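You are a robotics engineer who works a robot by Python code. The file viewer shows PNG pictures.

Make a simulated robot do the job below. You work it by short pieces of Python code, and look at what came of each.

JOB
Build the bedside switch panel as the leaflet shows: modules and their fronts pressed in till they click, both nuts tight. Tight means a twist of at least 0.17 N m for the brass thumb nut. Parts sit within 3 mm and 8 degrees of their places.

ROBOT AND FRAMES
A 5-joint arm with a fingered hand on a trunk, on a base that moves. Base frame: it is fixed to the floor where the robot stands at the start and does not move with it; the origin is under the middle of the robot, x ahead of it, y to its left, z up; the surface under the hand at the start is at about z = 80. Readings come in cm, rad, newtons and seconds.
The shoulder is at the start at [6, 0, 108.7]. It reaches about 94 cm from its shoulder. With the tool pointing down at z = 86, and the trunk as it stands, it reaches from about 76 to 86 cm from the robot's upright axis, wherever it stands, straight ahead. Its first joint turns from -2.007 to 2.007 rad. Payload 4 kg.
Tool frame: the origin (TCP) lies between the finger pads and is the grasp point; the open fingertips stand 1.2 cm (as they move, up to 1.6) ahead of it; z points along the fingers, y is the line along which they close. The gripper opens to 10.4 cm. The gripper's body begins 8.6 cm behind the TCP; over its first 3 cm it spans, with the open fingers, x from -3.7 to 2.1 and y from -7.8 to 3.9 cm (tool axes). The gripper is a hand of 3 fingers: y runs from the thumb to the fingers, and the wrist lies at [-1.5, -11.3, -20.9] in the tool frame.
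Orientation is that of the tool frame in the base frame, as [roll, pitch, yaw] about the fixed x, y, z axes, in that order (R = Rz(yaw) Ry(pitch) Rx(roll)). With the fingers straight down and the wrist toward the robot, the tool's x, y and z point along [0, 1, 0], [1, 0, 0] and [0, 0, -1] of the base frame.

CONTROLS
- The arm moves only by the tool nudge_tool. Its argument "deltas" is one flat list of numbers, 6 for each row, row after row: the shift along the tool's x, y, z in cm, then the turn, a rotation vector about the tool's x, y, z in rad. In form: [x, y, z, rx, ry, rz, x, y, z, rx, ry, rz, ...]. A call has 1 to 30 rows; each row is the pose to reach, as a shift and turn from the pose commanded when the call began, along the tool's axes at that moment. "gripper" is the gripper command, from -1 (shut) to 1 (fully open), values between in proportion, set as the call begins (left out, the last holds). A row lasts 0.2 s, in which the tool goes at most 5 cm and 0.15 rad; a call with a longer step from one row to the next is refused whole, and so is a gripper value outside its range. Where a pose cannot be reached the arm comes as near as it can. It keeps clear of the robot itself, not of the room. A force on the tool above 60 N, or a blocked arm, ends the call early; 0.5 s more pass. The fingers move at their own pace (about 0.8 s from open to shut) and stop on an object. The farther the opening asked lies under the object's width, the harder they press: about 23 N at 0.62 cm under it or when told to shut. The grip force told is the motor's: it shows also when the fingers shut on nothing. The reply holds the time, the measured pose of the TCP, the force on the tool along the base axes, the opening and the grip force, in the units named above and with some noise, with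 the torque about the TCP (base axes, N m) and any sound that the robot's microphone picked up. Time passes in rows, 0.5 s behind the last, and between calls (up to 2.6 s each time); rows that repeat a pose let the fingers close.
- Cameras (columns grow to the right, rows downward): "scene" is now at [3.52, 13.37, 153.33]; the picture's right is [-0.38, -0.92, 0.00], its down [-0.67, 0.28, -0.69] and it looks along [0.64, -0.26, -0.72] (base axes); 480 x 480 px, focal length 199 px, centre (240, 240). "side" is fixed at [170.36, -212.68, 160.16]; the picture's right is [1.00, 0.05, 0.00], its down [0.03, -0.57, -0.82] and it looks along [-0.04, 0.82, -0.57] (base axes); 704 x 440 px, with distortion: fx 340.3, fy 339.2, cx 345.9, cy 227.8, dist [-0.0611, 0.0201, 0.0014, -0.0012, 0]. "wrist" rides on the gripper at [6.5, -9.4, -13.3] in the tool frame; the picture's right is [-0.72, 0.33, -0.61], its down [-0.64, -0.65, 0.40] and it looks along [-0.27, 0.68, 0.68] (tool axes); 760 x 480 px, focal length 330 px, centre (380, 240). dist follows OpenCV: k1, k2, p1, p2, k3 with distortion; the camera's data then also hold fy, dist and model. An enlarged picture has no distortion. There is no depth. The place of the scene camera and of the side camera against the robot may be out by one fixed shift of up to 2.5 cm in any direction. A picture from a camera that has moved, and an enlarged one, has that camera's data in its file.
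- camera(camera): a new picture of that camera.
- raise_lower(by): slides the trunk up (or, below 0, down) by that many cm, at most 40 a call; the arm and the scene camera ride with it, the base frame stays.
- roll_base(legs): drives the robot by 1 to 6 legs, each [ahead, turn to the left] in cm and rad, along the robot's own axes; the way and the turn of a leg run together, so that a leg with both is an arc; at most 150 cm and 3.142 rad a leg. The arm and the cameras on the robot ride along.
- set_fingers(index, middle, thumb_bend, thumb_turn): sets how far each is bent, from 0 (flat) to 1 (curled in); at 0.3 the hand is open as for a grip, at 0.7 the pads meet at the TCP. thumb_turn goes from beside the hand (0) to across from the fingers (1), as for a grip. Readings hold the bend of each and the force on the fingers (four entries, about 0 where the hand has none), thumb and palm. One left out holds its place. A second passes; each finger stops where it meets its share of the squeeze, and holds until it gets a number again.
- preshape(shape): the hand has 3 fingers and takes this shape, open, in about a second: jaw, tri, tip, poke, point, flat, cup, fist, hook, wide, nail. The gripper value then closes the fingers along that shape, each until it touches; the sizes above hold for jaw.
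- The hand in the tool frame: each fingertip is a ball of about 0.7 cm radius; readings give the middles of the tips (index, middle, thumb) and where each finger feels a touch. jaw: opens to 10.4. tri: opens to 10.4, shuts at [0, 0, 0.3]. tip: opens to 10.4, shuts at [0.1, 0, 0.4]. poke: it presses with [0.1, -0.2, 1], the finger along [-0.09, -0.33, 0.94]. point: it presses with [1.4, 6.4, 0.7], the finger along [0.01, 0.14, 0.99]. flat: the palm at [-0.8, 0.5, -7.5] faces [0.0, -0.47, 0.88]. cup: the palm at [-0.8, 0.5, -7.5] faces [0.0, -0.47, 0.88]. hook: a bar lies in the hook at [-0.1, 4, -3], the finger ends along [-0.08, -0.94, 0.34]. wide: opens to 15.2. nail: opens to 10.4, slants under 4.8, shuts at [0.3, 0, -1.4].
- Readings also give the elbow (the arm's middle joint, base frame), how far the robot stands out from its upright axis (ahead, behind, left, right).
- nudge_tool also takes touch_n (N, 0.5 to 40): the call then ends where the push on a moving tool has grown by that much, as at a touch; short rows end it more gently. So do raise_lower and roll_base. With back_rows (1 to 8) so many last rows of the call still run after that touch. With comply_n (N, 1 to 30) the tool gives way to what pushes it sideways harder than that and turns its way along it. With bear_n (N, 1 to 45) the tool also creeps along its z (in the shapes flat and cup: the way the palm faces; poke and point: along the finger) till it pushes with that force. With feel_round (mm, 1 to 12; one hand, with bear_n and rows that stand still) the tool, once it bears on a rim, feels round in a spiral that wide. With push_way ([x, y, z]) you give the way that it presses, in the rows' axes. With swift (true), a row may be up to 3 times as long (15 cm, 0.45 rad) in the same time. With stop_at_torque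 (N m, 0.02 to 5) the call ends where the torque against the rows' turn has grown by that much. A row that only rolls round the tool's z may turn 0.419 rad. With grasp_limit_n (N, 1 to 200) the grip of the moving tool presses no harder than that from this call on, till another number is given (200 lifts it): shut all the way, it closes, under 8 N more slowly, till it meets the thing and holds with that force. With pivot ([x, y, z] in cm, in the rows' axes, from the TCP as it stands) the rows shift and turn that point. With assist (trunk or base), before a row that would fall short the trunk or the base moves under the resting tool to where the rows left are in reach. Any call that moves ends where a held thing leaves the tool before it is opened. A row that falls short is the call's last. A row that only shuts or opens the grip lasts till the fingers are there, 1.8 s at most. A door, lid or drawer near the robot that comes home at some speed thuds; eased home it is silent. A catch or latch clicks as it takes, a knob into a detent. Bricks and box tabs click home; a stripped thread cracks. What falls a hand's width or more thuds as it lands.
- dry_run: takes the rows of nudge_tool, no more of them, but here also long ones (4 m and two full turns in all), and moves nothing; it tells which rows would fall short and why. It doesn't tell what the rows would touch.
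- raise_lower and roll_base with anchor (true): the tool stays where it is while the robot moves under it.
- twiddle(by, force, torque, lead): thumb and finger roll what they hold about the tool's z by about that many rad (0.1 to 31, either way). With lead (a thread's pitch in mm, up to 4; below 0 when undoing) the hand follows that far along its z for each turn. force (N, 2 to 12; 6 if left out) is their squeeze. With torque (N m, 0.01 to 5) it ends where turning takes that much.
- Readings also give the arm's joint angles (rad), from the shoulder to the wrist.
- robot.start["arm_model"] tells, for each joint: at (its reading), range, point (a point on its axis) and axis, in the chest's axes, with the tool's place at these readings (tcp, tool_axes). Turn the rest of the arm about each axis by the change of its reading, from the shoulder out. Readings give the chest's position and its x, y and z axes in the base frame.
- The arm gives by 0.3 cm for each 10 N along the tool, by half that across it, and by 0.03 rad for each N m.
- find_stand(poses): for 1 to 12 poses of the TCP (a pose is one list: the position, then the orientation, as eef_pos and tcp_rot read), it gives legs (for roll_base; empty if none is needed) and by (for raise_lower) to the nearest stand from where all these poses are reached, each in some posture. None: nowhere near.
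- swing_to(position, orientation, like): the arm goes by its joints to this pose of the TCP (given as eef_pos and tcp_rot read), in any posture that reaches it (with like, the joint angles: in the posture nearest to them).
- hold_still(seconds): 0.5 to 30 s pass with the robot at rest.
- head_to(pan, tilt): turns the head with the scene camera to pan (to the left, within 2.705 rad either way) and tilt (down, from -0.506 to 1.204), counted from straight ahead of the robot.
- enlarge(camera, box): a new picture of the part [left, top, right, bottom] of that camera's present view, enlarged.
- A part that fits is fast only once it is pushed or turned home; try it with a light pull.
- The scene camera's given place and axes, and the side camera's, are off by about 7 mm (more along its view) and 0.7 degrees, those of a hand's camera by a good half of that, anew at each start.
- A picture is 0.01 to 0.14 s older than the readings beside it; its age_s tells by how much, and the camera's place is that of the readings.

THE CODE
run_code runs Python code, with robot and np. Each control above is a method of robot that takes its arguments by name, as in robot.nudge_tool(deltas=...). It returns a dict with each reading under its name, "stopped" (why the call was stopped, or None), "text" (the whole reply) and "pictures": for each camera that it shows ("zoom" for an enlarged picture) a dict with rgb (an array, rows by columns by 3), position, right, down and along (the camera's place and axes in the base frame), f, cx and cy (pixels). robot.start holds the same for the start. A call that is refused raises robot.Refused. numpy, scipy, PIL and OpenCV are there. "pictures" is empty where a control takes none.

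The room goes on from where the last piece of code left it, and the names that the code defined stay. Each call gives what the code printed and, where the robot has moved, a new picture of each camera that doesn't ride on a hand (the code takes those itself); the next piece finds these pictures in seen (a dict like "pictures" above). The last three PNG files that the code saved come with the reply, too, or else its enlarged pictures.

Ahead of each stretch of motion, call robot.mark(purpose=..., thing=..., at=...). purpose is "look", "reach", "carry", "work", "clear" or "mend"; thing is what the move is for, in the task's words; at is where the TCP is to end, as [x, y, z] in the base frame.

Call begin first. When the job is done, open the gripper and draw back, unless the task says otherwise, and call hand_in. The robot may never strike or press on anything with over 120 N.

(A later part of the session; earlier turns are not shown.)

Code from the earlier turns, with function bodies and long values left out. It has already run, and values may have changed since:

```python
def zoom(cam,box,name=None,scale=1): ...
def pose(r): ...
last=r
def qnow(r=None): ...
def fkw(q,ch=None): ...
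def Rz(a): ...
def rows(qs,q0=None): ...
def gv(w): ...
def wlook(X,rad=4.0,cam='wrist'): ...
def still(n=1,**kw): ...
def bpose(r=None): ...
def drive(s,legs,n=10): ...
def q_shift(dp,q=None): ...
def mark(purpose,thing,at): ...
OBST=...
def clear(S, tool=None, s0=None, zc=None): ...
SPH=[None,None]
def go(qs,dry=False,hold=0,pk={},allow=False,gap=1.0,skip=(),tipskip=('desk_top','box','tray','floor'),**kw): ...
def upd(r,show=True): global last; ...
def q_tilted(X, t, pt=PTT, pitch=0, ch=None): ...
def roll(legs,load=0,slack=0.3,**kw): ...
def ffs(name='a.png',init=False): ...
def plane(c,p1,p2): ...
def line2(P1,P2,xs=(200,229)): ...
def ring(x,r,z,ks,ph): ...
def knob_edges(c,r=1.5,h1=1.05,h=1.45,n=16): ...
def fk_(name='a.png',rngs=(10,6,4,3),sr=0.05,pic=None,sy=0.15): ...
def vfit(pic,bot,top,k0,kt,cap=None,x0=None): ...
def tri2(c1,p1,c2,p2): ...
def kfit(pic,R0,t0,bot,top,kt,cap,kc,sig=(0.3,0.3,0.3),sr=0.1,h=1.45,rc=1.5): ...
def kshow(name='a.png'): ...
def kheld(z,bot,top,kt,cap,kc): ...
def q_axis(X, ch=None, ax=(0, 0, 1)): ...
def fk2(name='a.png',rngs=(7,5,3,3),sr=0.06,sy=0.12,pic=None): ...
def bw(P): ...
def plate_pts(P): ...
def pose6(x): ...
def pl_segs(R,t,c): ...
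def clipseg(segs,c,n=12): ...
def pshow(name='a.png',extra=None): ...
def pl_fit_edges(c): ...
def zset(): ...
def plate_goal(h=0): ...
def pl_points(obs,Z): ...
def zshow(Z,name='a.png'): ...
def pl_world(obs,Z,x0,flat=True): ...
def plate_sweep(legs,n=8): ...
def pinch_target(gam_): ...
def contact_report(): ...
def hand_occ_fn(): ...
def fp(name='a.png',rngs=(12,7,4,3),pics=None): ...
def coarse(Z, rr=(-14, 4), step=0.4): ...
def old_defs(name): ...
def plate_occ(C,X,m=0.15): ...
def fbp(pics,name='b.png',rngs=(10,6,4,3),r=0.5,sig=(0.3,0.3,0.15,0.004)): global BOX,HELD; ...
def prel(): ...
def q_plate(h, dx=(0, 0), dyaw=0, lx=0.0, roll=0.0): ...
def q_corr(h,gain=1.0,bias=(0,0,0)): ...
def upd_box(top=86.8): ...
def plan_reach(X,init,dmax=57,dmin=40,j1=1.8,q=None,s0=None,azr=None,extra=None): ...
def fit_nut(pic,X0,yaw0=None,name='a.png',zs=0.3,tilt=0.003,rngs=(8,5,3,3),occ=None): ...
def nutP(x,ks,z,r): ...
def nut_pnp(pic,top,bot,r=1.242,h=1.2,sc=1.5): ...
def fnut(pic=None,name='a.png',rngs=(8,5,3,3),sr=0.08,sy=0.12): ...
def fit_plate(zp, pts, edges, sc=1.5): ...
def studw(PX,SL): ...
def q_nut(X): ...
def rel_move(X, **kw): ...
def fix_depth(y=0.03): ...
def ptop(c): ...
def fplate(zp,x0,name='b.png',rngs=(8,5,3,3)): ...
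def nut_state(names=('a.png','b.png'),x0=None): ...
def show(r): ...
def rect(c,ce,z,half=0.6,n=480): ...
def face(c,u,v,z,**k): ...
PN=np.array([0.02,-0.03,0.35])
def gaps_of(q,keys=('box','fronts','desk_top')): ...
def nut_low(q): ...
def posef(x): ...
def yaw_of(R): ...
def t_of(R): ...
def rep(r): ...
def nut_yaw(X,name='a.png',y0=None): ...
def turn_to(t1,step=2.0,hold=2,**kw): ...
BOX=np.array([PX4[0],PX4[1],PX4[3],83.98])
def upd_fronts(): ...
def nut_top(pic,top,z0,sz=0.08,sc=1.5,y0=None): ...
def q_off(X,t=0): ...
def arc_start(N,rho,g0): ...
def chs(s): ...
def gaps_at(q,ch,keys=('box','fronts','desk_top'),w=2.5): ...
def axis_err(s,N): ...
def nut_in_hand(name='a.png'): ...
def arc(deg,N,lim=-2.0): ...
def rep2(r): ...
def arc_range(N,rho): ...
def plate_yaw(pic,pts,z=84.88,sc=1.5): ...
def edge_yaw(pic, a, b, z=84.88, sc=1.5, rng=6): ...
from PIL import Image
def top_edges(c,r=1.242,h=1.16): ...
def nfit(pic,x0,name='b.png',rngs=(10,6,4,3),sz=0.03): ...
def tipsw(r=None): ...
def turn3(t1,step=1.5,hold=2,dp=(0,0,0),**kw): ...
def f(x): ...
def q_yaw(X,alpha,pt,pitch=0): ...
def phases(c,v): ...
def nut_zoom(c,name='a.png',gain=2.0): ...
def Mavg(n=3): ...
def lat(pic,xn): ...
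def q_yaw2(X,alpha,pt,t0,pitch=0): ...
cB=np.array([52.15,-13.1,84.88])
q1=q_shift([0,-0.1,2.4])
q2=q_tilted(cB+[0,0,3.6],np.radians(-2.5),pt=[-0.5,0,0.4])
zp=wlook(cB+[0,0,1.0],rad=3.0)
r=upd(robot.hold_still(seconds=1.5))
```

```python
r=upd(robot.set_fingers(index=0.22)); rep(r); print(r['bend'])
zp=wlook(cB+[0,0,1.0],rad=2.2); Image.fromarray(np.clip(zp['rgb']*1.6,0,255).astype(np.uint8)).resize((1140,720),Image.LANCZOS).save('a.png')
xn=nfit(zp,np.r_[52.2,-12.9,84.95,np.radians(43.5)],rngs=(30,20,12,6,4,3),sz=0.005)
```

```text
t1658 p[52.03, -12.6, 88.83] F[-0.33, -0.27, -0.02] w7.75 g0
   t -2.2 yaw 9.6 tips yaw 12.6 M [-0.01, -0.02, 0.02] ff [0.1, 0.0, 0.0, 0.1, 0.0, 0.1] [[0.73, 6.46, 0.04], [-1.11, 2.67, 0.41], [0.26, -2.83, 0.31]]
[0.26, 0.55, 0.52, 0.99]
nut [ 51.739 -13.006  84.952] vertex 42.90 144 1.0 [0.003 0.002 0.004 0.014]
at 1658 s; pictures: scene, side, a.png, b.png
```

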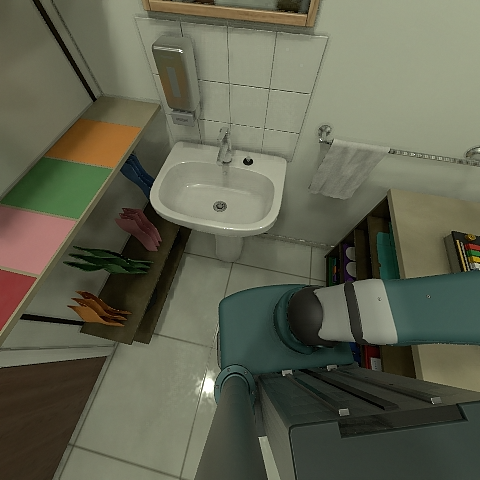

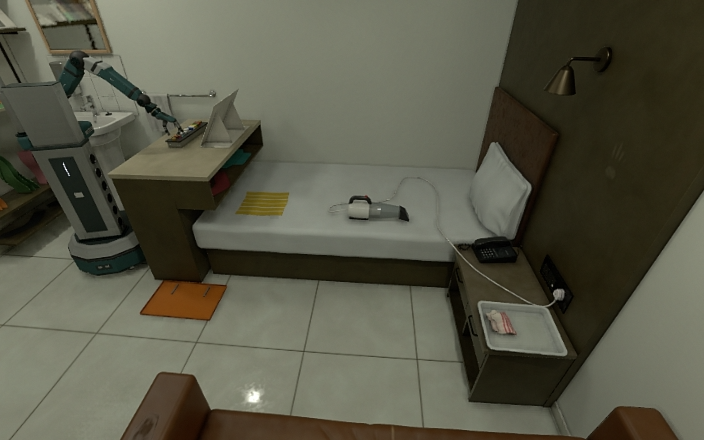

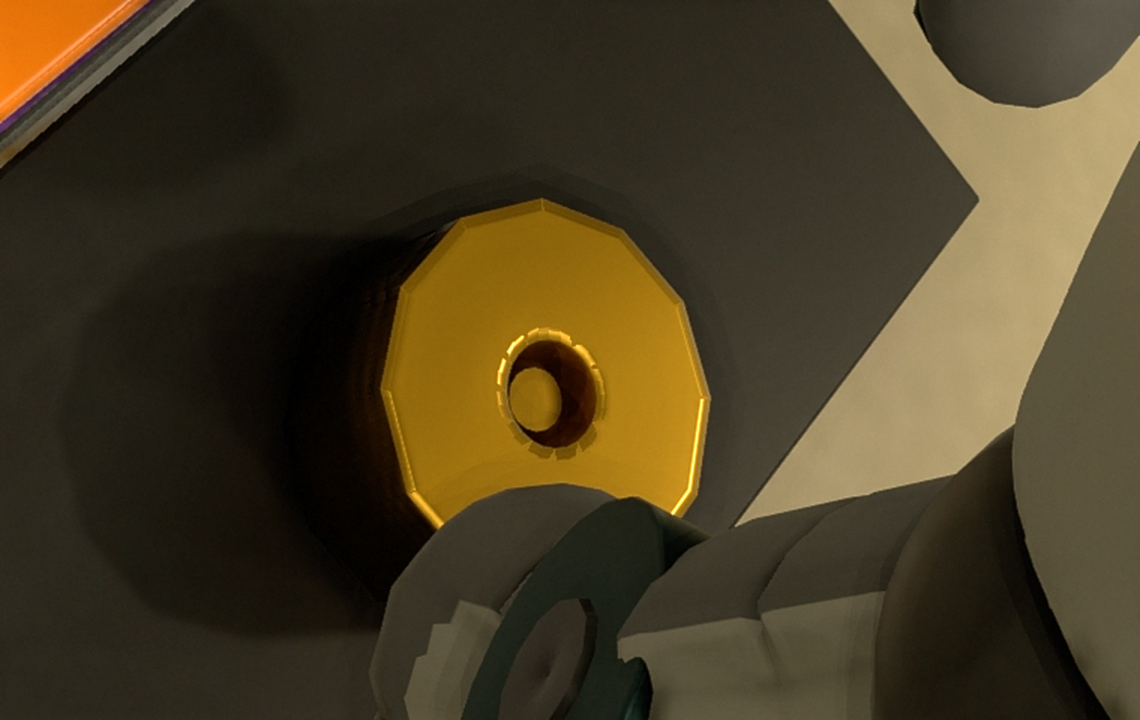

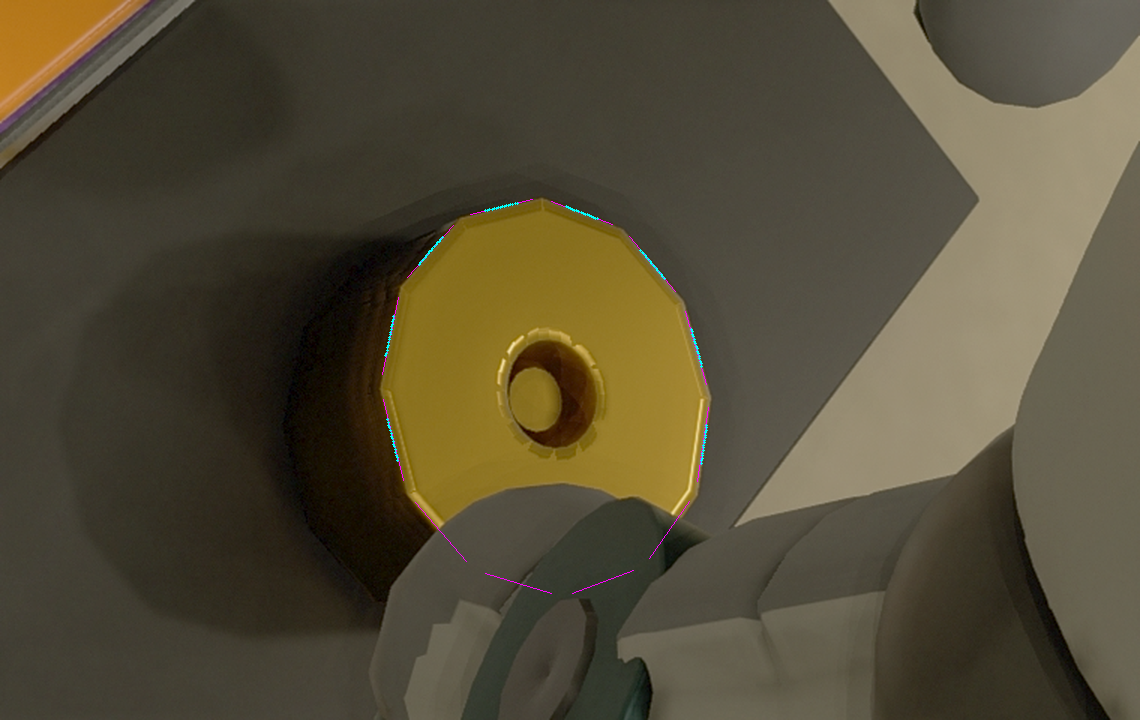

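```python
print('plate',edge_yaw(zp,(975,204),(738,522)),edge_yaw(zp,(975,195),(832,4)))
cB=np.r_[xn[:2]+[0.05,-0.04],84.88]; vB=np.degrees(xn[3]); PV=np.array([-0.42,-0.05,0.37])
p,R=pose(zp['read']); pf,Rf=fkw(qnow()); off=pf-p; print(off.round(2))
qs=[q_yaw(cB+off+[0,0,h],a,PV,np.radians(pt)) for h,a,pt in((3.1,11.5,0.4),(2.3,13.8,0.8),(1.6,15.3,1.2),(1.15,15.5,1.2),(0.95,15.5,1.2),(0.87,15.5,1.2),(0.87,15.5,1.2))]
p1,R1=fkw(qs[-1]); print(t_of(R1),(np.array(last['fingertips'])@R1.T+p1-cB).round(2))
r=upd(robot.nudge_tool(deltas=rows(qs),touch_n=2)); rep(r)
zp=wlook(cB+[0,0,1.0],rad=2.2); xn=nfit(zp,xn,rngs=(16,10,6,4,3),sz=0.005); lat(zp,xn)
```

```text
plate -4.220243536811353 -4.391652228357799
[0. 0. 0.]
-6.333777984320233 [[ 5.95  2.89  0.93]
 [ 2.81  0.07  0.85]
 [-2.86 -0.09  0.91]]
t1660 p[51.73, -12.5, 86.05] F[-0.2, -0.2, 0.2] w7.98 g0
   t -6.2 yaw 15.5 tips yaw 18.6 M [0.03, -0.03, -0.01] ff [0.1, 0.0, 0.0, 0.0, 0.0, 0.1] [[0.72, 6.54, -0.11], [-1.11, 2.67, 0.41], [0.26, -2.83, 0.31]]
nut [ 51.659 -12.909  84.947] vertex 41.28 208 1.0 [0.004 0.002 0.004 0.008]
   along [ 6.72  2.84 -2.66] left [ 1.1  -0.77  0.6 ] h [1.06 0.82 0.89]
at 1660 s; pictures: scene, side, b.png
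```

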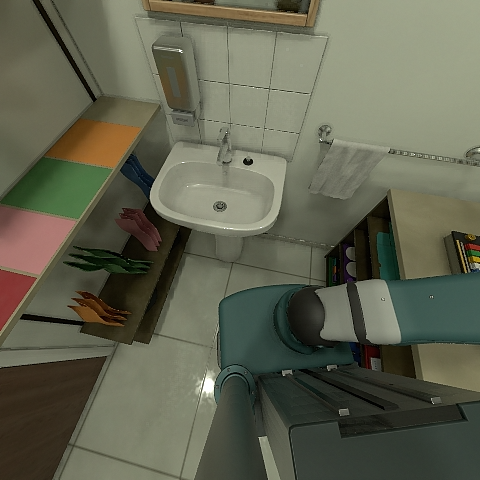

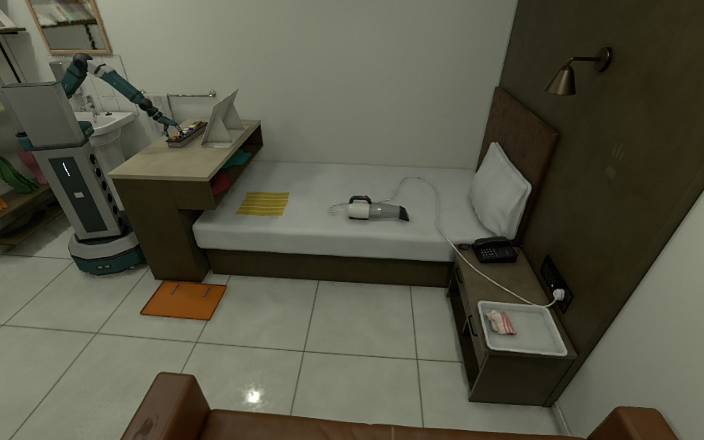

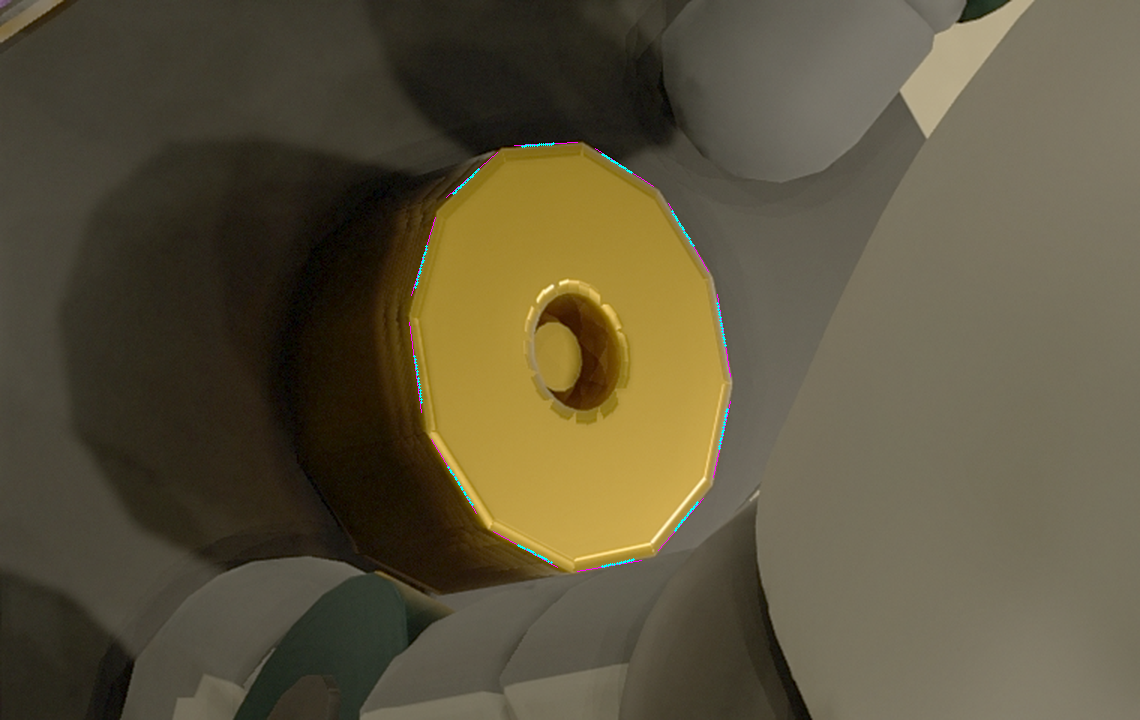

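```python
cB=np.r_[xn[:2]+[0.05,-0.04],84.88]; vB=42.0
mark('work','brass thumb nut (stud 2)',pose(last)[0])
r=upd(robot.set_fingers(middle=0.75,thumb_bend=0.75)); rep(r); print(r['bend']); Mavg(3); phases(cB,vB)
zq=nut_zoom(cB)
```

```text
t1661 p[51.61, -12.48, 86.1] F[-1.41, -0.32, 0.64] w6.01 g16 touch: [None, [-1.04, 1.41, 0.2], [-0.04, -0.95, 0.78]]
   t -6.1 yaw 15.6 tips yaw 19.3 M [-0.03, 0.14, -0.04] ff [0.1, 13.4, 0.0, 0.2, 18.0, 0.0] [[0.72, 6.54, -0.11], [-1.11, 1.75, 0.26], [0.29, -0.84, 0.32]]
[0.24, 0.63, 0.72, 1.0]
   M [-0.04  0.02 -0.02 -0.02] mean [ 0.     0.085 -0.015] F [-2.8  2.6  0.1] [0.1, 13.5, 0.0, 0.0, 19.0, 0.1] [[0.67, 6.68, -0.08], [-1.07, 1.8, 0.23], [0.08, -0.74, 0.42]] [None, [-1.03, 1.52, 0.23], [-0.24, -0.73, 0.7]]
   heights [1.07 1.06 0.81] radii [6.83 1.92 0.9 ] phase [13.7 16.6 25.1]
at 1662 s; pictures: scene, side, a.png
```

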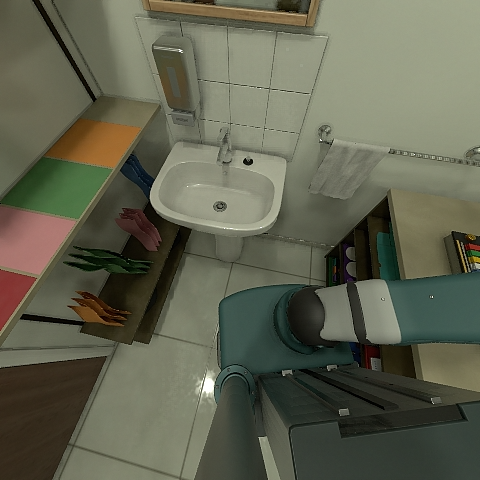

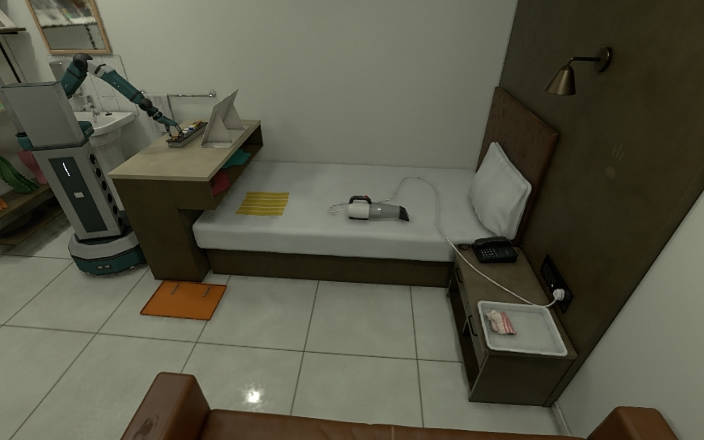

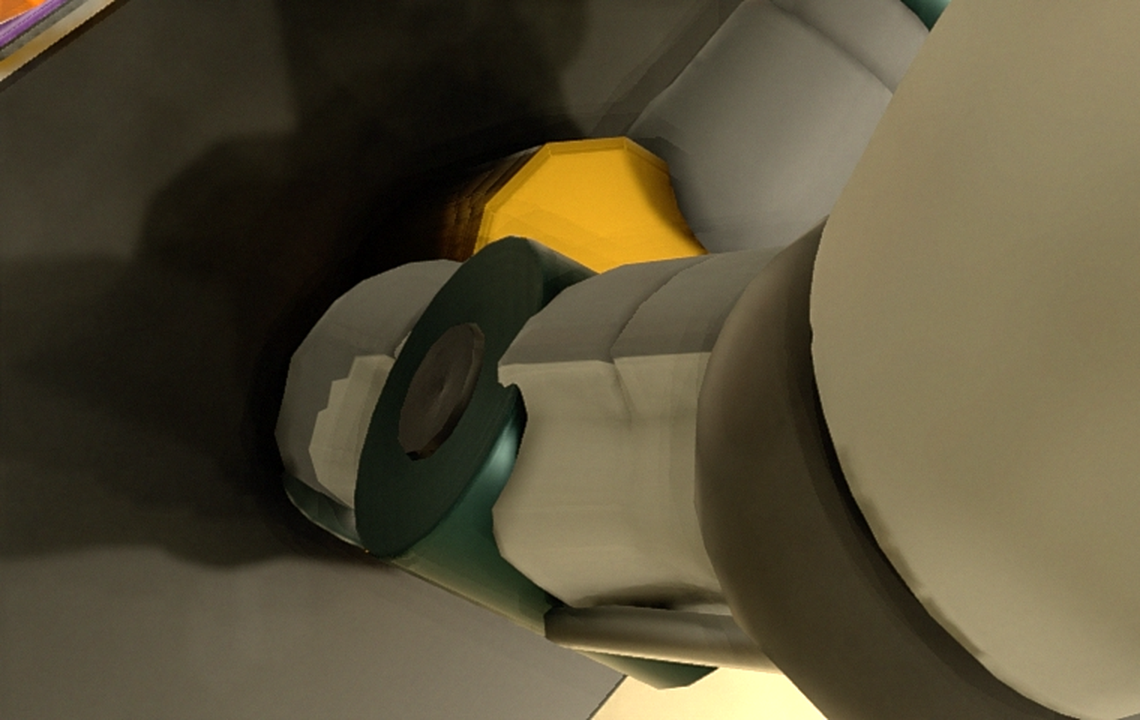

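```python
top={-1:(544,143),0:(626,136),-2:(485,202)}
xq=nut_top(zq,top,84.95,sz=0.01)
p,R=pose(last); cn=R.T@(xq[:3]+[0,0,0.85]-p); print('nut in tool',cn)
T=np.array(last['fingertips'])-cn; print(np.degrees(np.arctan2(T[:,0],T[:,1]))+yaw_of(R),np.hypot(T[:,0],T[:,1]))
zs=zoom('side',[170,105,215,150]); Image.fromarray(zs['rgb']).resize((900,560),Image.LANCZOS).save('b.png')
zw=wlook(cB+[0,0,1.5],rad=6); Image.fromarray(np.clip(zw['rgb']*1.8,0,255).astype(np.uint8)).resize((1140,720),Image.LANCZOS).save('a.png')
```

```text
nut [ 51.972 -13.03   84.95 ] vertex 0 at 42.9 res 0.59
nut in tool [-0.639  0.194  0.366]
[ 26.98    0.551 157.976] [6.616 1.662 1.179]
at 1662 s; pictures: b.png, a.png
```

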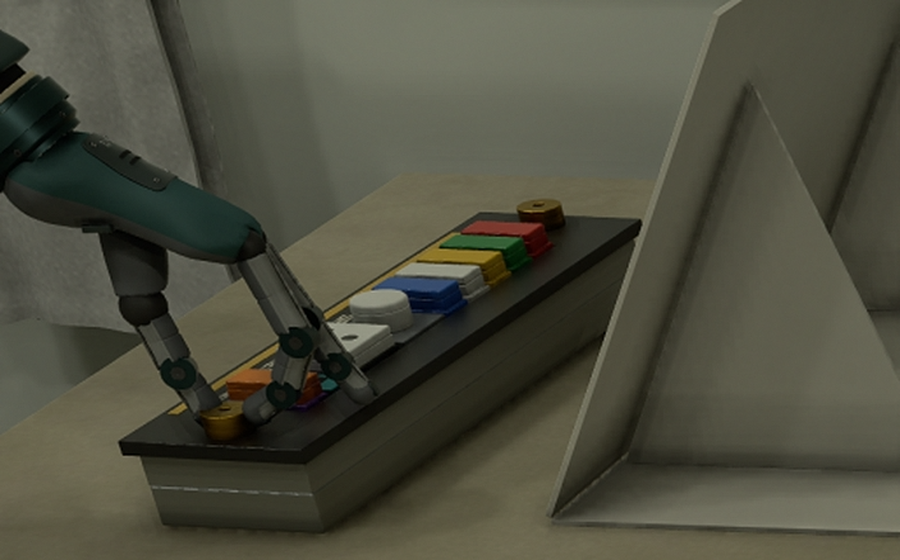

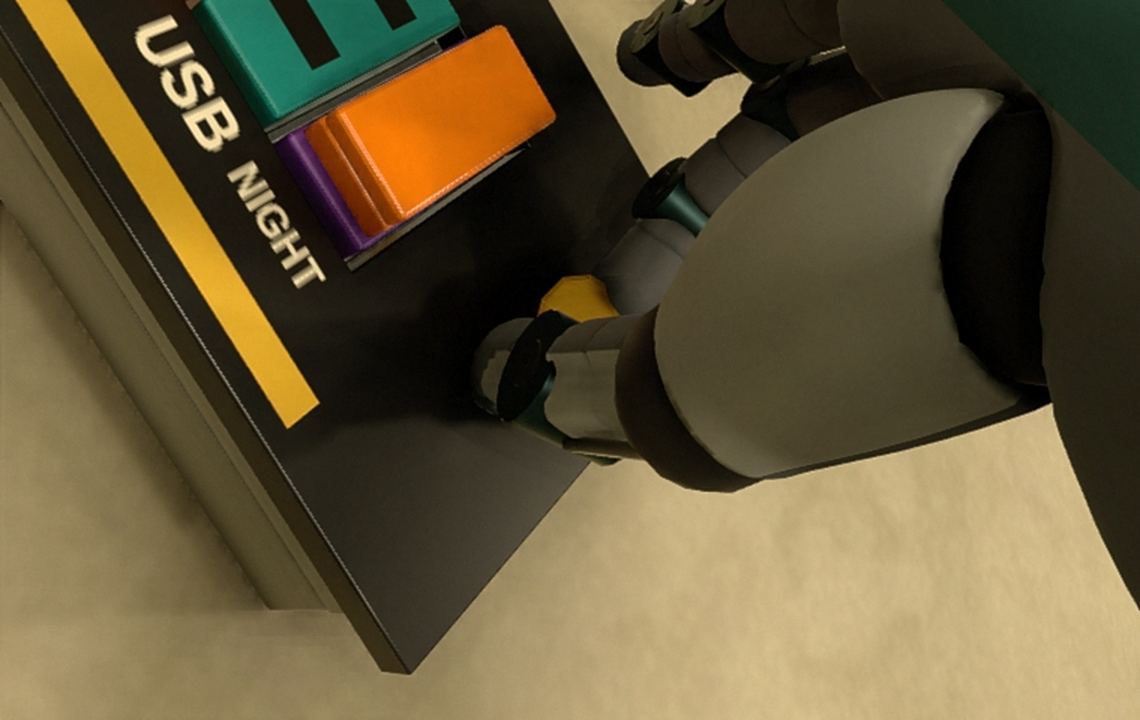

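```python
zs=zoom('side',[168,128,182,142]); print(zs['rgb'].shape); Image.fromarray(np.clip(zs['rgb']*1.8,0,255).astype(np.uint8)).resize((1100,688),Image.LANCZOS).save('b.png')
```

```text
(442, 704, 3)
at 1662 s; pictures: b.png
```

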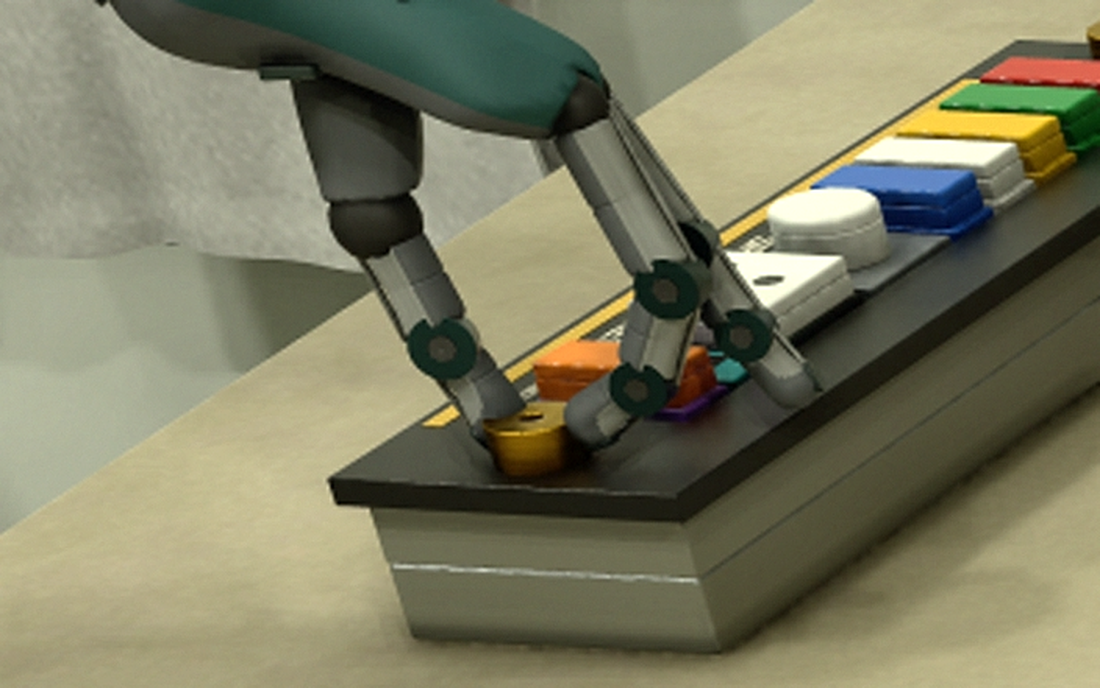

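```python
cB=np.r_[51.97,-13.05,84.88]; vB=42.9
BOX[2]=np.radians(-4.0); BOX[:2]=cB[:2]-(Rz(BOX[2])@[0.128,-16.965,0])[:2]; upd_box(84.8); upd_fronts()
mark('clear','brass thumb nut (stud 2)',cB+[0,0,5])
r=upd(robot.set_fingers(middle=0.56,thumb_bend=0.58)); rep(r); print(r['bend'])
if max(r['finger forces'])>1.5: r=upd(robot.hold_still(seconds=0.8)); rep(r)
assert max(r['finger forces'])<2.5
r=go([q_shift([0,0,3.6])],gap=-9,skip=('box','fronts')); rep(r)
a68=yaw_of(fkw(q_tilted(cB+[0,0,0.75],np.radians(68),pt=PN))[1]); need=a68-(-66.1); print(a68,need)
s=bpose(); v=cB[:2]-s[:2]; rho=v@np.array([np.sin(s[2]),-np.cos(s[2])]); print('ahead',v@np.array([np.cos(s[2]),np.sin(s[2])]),rho)
a=np.radians(need+11); L=[[rho*a,-a]]; SPH[1]=None; S=drive(s,L,6); print(S[-1],clear(S).reshape(-1,7).min(1).round(1))
```

```text
t1664 p[51.66, -12.6, 86.2] F[-0.21, 0.36, 0.38] w8.47 g0
   t -6.1 yaw 15.6 tips yaw 19.8 M [0.0, -0.01, -0.03] ff [0.1, 0.1, 0.1, 0.0, 0.0, 0.0] [[0.67, 6.68, -0.08], [-1.13, 2.63, 0.3], [-0.02, -3.19, 0.33]]
[0.24, 0.56, 0.46, 1.0]
t1665 p[51.69, -12.69, 89.71] F[0.2, 0.0, 0.1] w7.76 g0
   t -6.2 yaw 15.6 tips yaw 19.7 M [-0.03, -0.01, 0.01] ff [0.0, 0.0, 0.1, 0.1, 0.1, 0.0] [[0.67, 6.68, -0.08], [-1.05, 2.49, 0.39], [0.04, -2.49, 0.27]]
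-47.216058610879905 18.88394138912009
ahead -2.8742429464373203 60.806389015675094
[-7.773  4.573  1.324] [ 6.6 21.5 -0.5  3.2 18.1 19.2]
at 1665 s; pictures: scene, side
```

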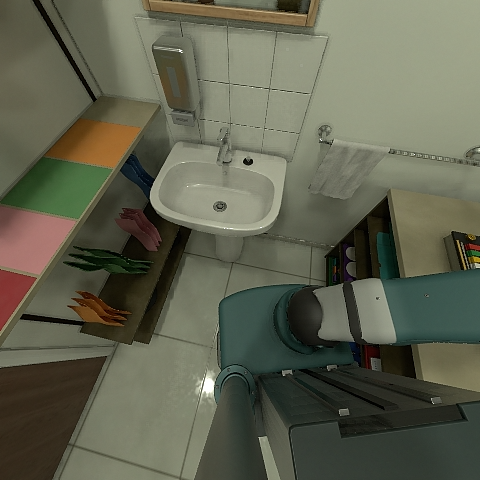

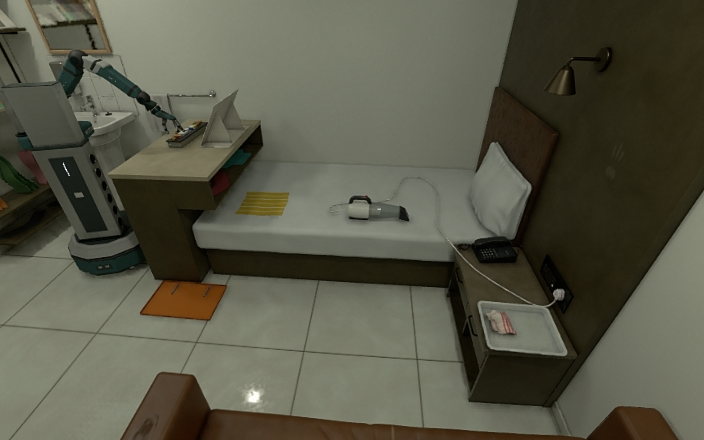

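```python
print(OBST['sink'],OBST['ped'],OBST['towel'])
for deg in(19,22,25,28,30):
    a=np.radians(deg); S=drive(s,[[rho*a,-a-0.047]],2); SPH[1]=None; print(deg,S[-1].round(2),clear(S[-1:]).ravel().round(1))
```

```text
([(-70, 8), (-30, 7), (-24, 8.5), (-19, 12), (-16.5, 17), (-15, 22), (-15, 55), (-70, 55)], 62, 86) ([(-56, 27), (-43, 24), (-36, 26), (-32.5, 29.5), (-31.5, 36), (-31.5, 55), (-56, 55)], 0, 65) ([(-5, 43), (60, 43), (60, 55), (-5, 55)], 62, 101)
19 [-9.05 -6.81  1.47] [10.8 31.8  6.9 15.2 24.8 31. ]
22 [-8.71 -3.65  1.41] [10.5 33.5  4.7 11.6 24.8 27.7]
25 [-8.2  -0.52  1.36] [10.1 35.1  2.8  8.  24.6 24.4]
28 [-7.54  2.58  1.31] [ 9.4 36.8  1.1  4.9 24.3 21.2]
30 [-7.    4.63  1.27] [ 8.9 37.8  0.   3.1 24.  19.2]
at 1665 s; pictures: none, as the robot has not moved
```

```python
mark('reach','brass thumb nut (stud 2)',cB+[0,0,1.0])
a=np.radians(18.9); r=roll([[round(rho*a,2),round(-a-0.047,4)]],slack=2.5)
r=upd(robot.preshape(shape='tip')); rep(r)
s=bpose(); v=cB[:2]-s[:2]; print('ahead',v@np.array([np.cos(s[2]),np.sin(s[2])]))
q=q_tilted(cB+[0,0,2.7],np.radians(68),pt=PN); print(yaw_of(fkw(q)[1]),gaps_of(q)); print(gaps_of(q_tilted(cB+[0,0,0.72],np.radians(68),pt=PN)))
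q1=q_tilted(cB+[0,-0.5,4.0],np.radians(40),pt=PN)
r=go([q1,q],gap=-9,skip=('box','fronts'),hold=1,gripper=gv(3.0)); rep(r)
zp=wlook(cB+[0,0,1.0],rad=3.5); Image.fromarray(np.clip(zp['rgb']*1.6,0,255).astype(np.uint8)).resize((1140,720),Image.LANCZOS).save('a.png')
xn=nfit(zp,np.r_[cB[:2],84.95,np.radians(vB)],rngs=(24,16,10,6,4,3),sz=0.005)
```

```text
t1666 p[50.97, -15.41, 89.74] F[0.3, -0.3, 0.0] w7.82 g0
base [-9.1  -6.75] 84.0 planned [-9.05 -6.91] 84.1 read [-9.35, -7.0, 1.468]
t1667 p[51.03, -15.5, 89.7] F[0.0, -0.2, -0.5] w9.24 g0
   t -6.5 yaw -5.8 tips yaw -6.2 M [-0.01, -0.03, 0.01] ff [0.1, 0.0, 0.0, 0.0, 0.1, 0.0] [[-0.04, 5.78, 0.23], [-0.87, -0.41, -4.48], [0.03, -5.9, 0.12]]
ahead 0.18003653810820697
-66.03015778912514 {'box': [('index', 1.9), ('thumb', 2.0), ('thumbIP', 3.0), ('middle', 3.2)], 'fronts': [('thumb', 0.7), ('thumbIP', 2.5), ('index', 4.8), ('thumbbase', 5.4)], 'desk_top': [('knM', 6.5), ('index', 6.7), ('thumb', 6.8), ('palm0', 6.9)]}
{'box': [('index', -0.0), ('thumb', 0.0), ('thumbIP', 1.0), ('middle', 1.2)], 'fronts': [('thumb', 0.3), ('thumbIP', 1.7), ('thumbbase', 4.6), ('index', 4.7)], 'desk_top': [('knM', 4.6), ('index', 4.8), ('thumb', 4.8), ('palm0', 5.0)]}
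t1672 p[51.62, -13.14, 87.65] F[0.5, -0.2, 0.7] w2.86 g0
   t 67.9 yaw -66.0 tips yaw -64.4 M [0.01, 0.01, 0.02] ff [0.0, 0.0, 0.1, 0.0, 0.0, 0.0] [[-0.02, 2.24, 0.46], [-0.94, -0.28, -4.6], [-0.04, -2.33, 0.33]]
nut [ 52.003 -13.061  84.95 ] vertex 42.61 128 0.84 [0.005 0.003 0.004 0.029]
at 1672 s; pictures: scene, side, a.png, b.png
```

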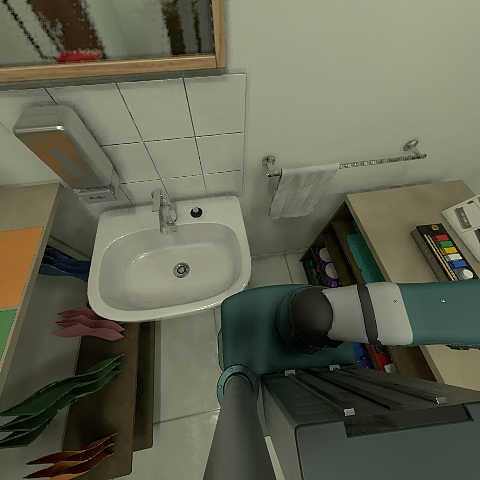

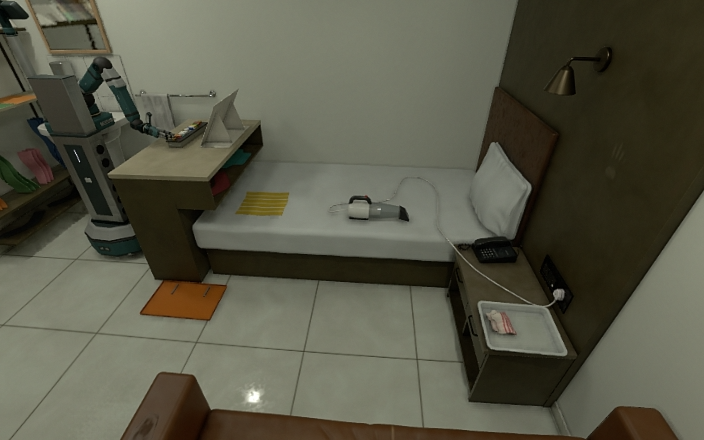

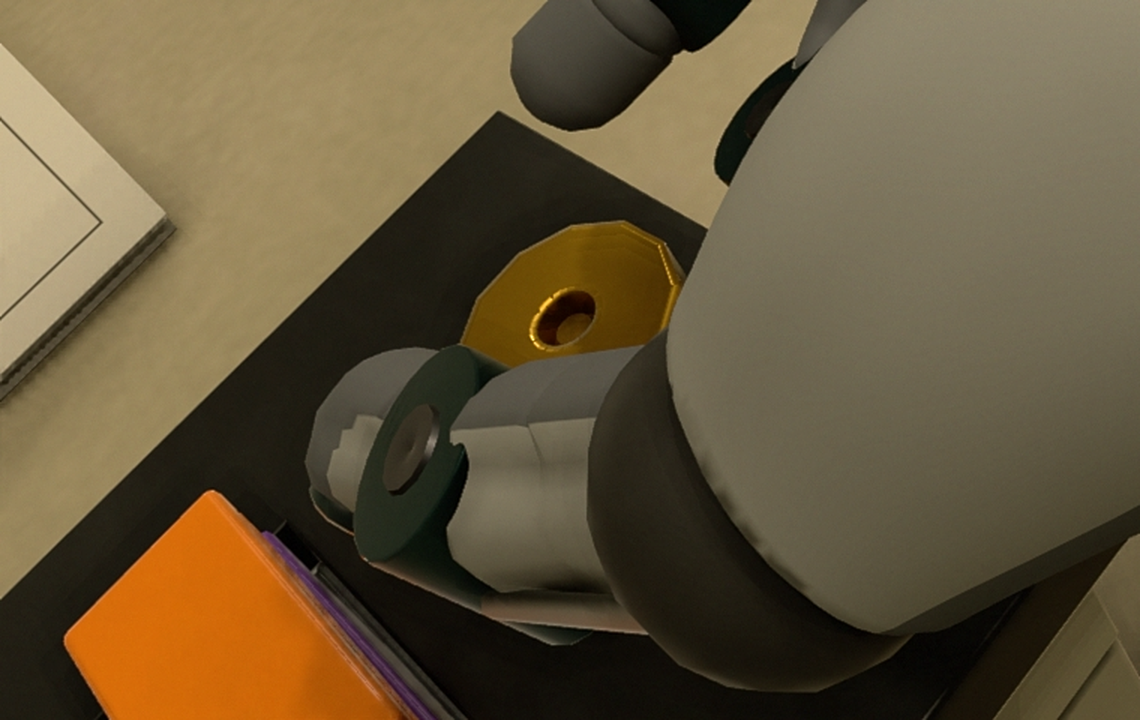

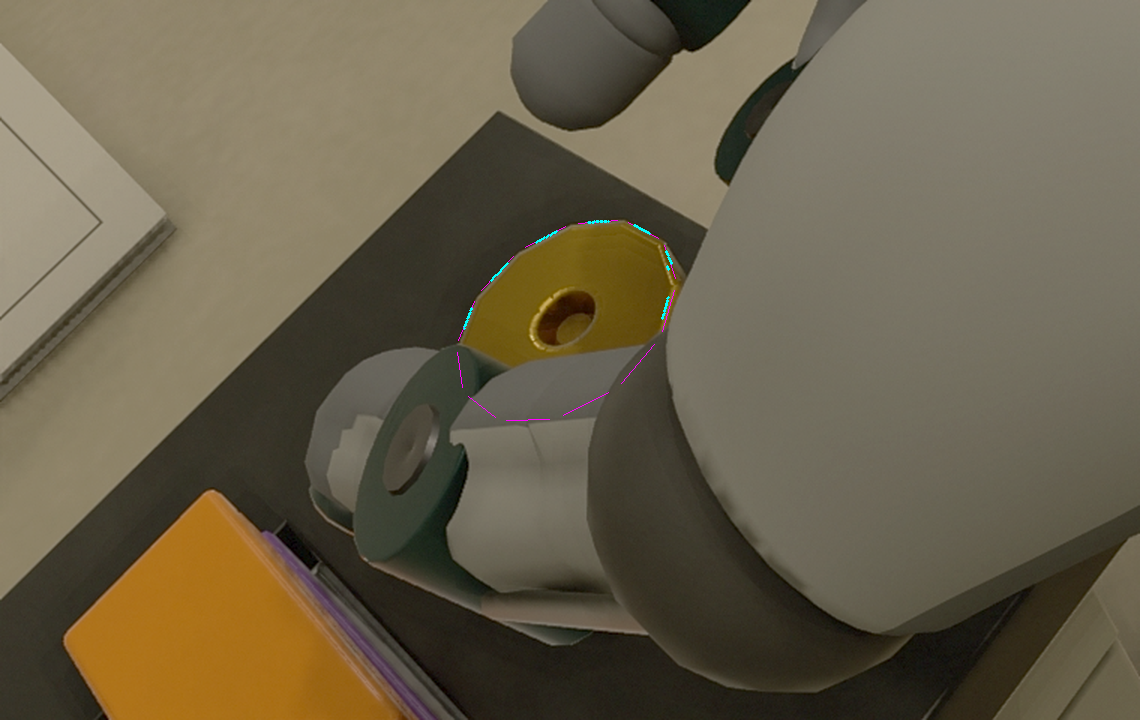

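```python
cB=np.r_[xn[:2]+0.1*np.array([0.94,-0.34])*1.2,84.88]; vB=42.7
p,R=pose(zp['read']); PC=np.array([0.0,-0.03,0.37]); d=cB+[0,0,0.72]-(p+R@PC); print(d)
S=[0.3,0.55,0.75,0.88,0.95,1.0,1.0]
r=upd(robot.nudge_tool(deltas=rows([q_shift(d*np.array([1,1,s]) if s>0.5 else d*s) for s in S]),touch_n=2)); rep(r)
zp=wlook(cB+[0,0,1.0],rad=2.2); xn=nfit(zp,xn,rngs=(16,10,6,4,3),sz=0.005); lat(zp,xn)
def sidez(name='a.png',box=[168,128,182,142]):
    zs=zoom('side',box); im=Image.fromarray(np.clip(zs['rgb']*1.8,0,255).astype(np.uint8)); return zs,im
zs,im=sidez(); im.crop((190,170,490,360)).resize((1200,760),Image.LANCZOS).save('a.png')
```

```text
[ 0.194 -0.128 -1.911]
t1673 p[51.81, -13.29, 85.89] F[0.7, 0.2, 0.6] w2.86 g0
   t 67.8 yaw -66.0 tips yaw -64.4 M [-0.01, -0.01, 0.01] ff [0.0, 0.1, 0.0, 0.0, 0.0, 0.0] [[-0.02, 2.24, 0.46], [-0.94, -0.28, -4.6], [-0.04, -2.33, 0.33]]
nut [ 51.855 -13.063  85.013] vertex 43.45 208 0.92 [0.011 0.003 0.009 0.013]
   along [ 2.43 -0.09 -2.14] left [ 0.29 -4.75  0.16] h [0.82 1.88 0.84]
at 1673 s; pictures: scene, side, b.png, a.png
```

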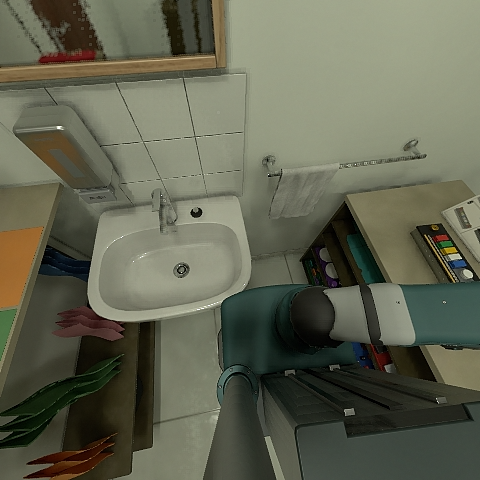

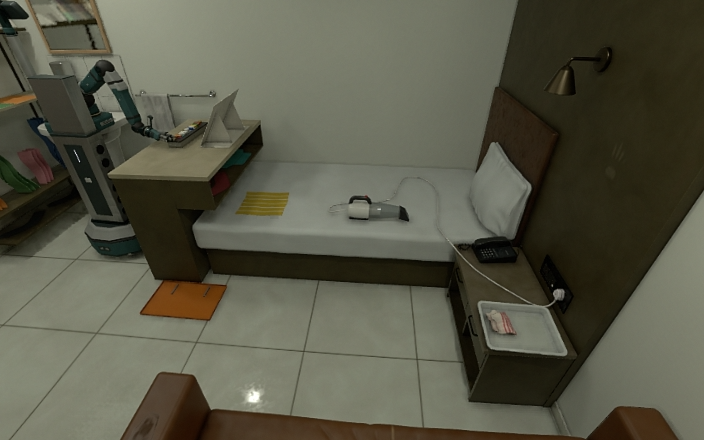

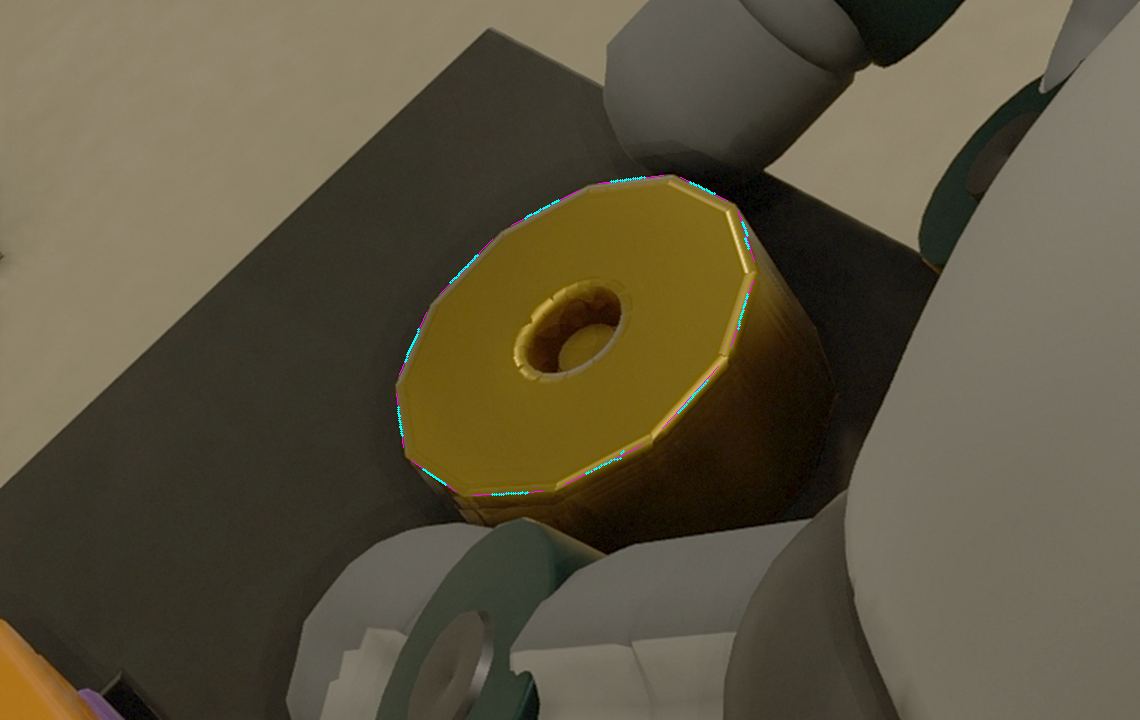

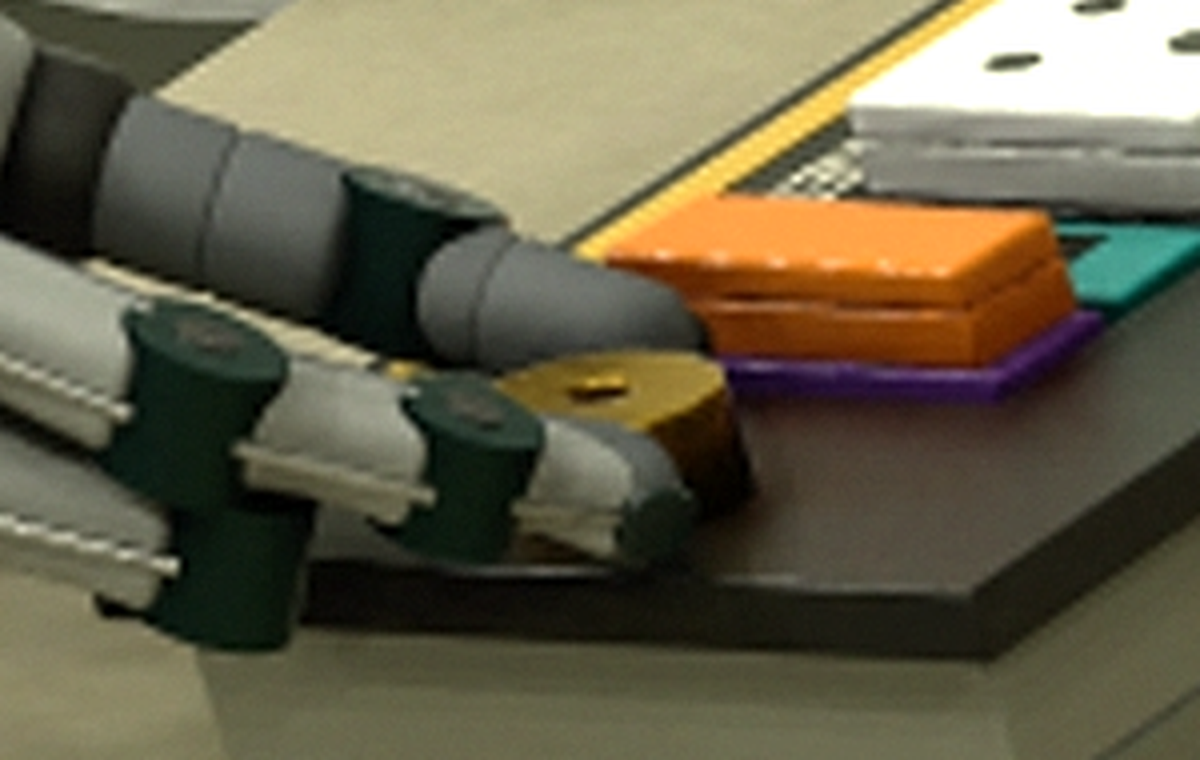

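```python
q=q_shift([-0.02,0.04,-0.13])
r=upd(robot.nudge_tool(deltas=rows([q,q]),touch_n=2)); rep(r)
mark('work','brass thumb nut (stud 2)',fkw(q)[0])
r=still(8,gripper=-1,grasp_limit_n=17); rep(r); print(r['bend']); Mavg(1)
zq=nut_zoom(xn); lat(zq,xn)
zs,im=sidez(); im.crop((190,170,490,360)).resize((1200,760),Image.LANCZOS).save('b.png')
```

```text
t1674 p[51.87, -13.19, 85.73] F[0.3, 0.2, 0.8] w2.87 g0 touch: [[-0.53, 2.27, 1.13], None, [-0.42, -2.44, 1.16]]
   t 68.0 yaw -66.0 tips yaw -64.5 M [0.02, 0.02, 0.0] ff [0.6, 0.0, 0.0, 0.0, 0.6, 0.1] [[-0.02, 2.24, 0.46], [-0.94, -0.28, -4.6], [0.1, -2.29, 0.28]]
t1676 p[51.9, -13.21, 85.72] F[0.14, 0.42, 0.97] w1.82 g7 touch: [[0.0, 1.07, 0.39], None, [0.01, -1.28, 0.32]]
   t 68.0 yaw -66.0 tips yaw -66.1 M [-0.03, 0.01, 0.02] ff [8.2, 0.0, 0.1, 0.0, 9.2, 0.0] [[-0.04, 1.54, 0.38], [-0.79, -0.32, -5.65], [0.07, -1.73, 0.34]]
[0.63, 0.99, 0.63, 1.0]
   M [0.02 0.01] mean [-0.005 -0.015  0.015] F [0.9 1.  0.4] [8.2, 0.0, 0.1, 0.1, 9.2, 0.0] [[-0.04, 1.54, 0.38], [-0.84, -0.25, -5.88], [0.07, -1.73, 0.34]] [[-0.04, 1.1, 0.35], None, [-0.06, -1.19, 0.28]]
   along [ 1.69 -0.1  -1.58] left [ 0.32 -5.78  0.32] h [0.66 2.27 0.77]
at 1676 s; pictures: scene, side, a.png, b.png
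```

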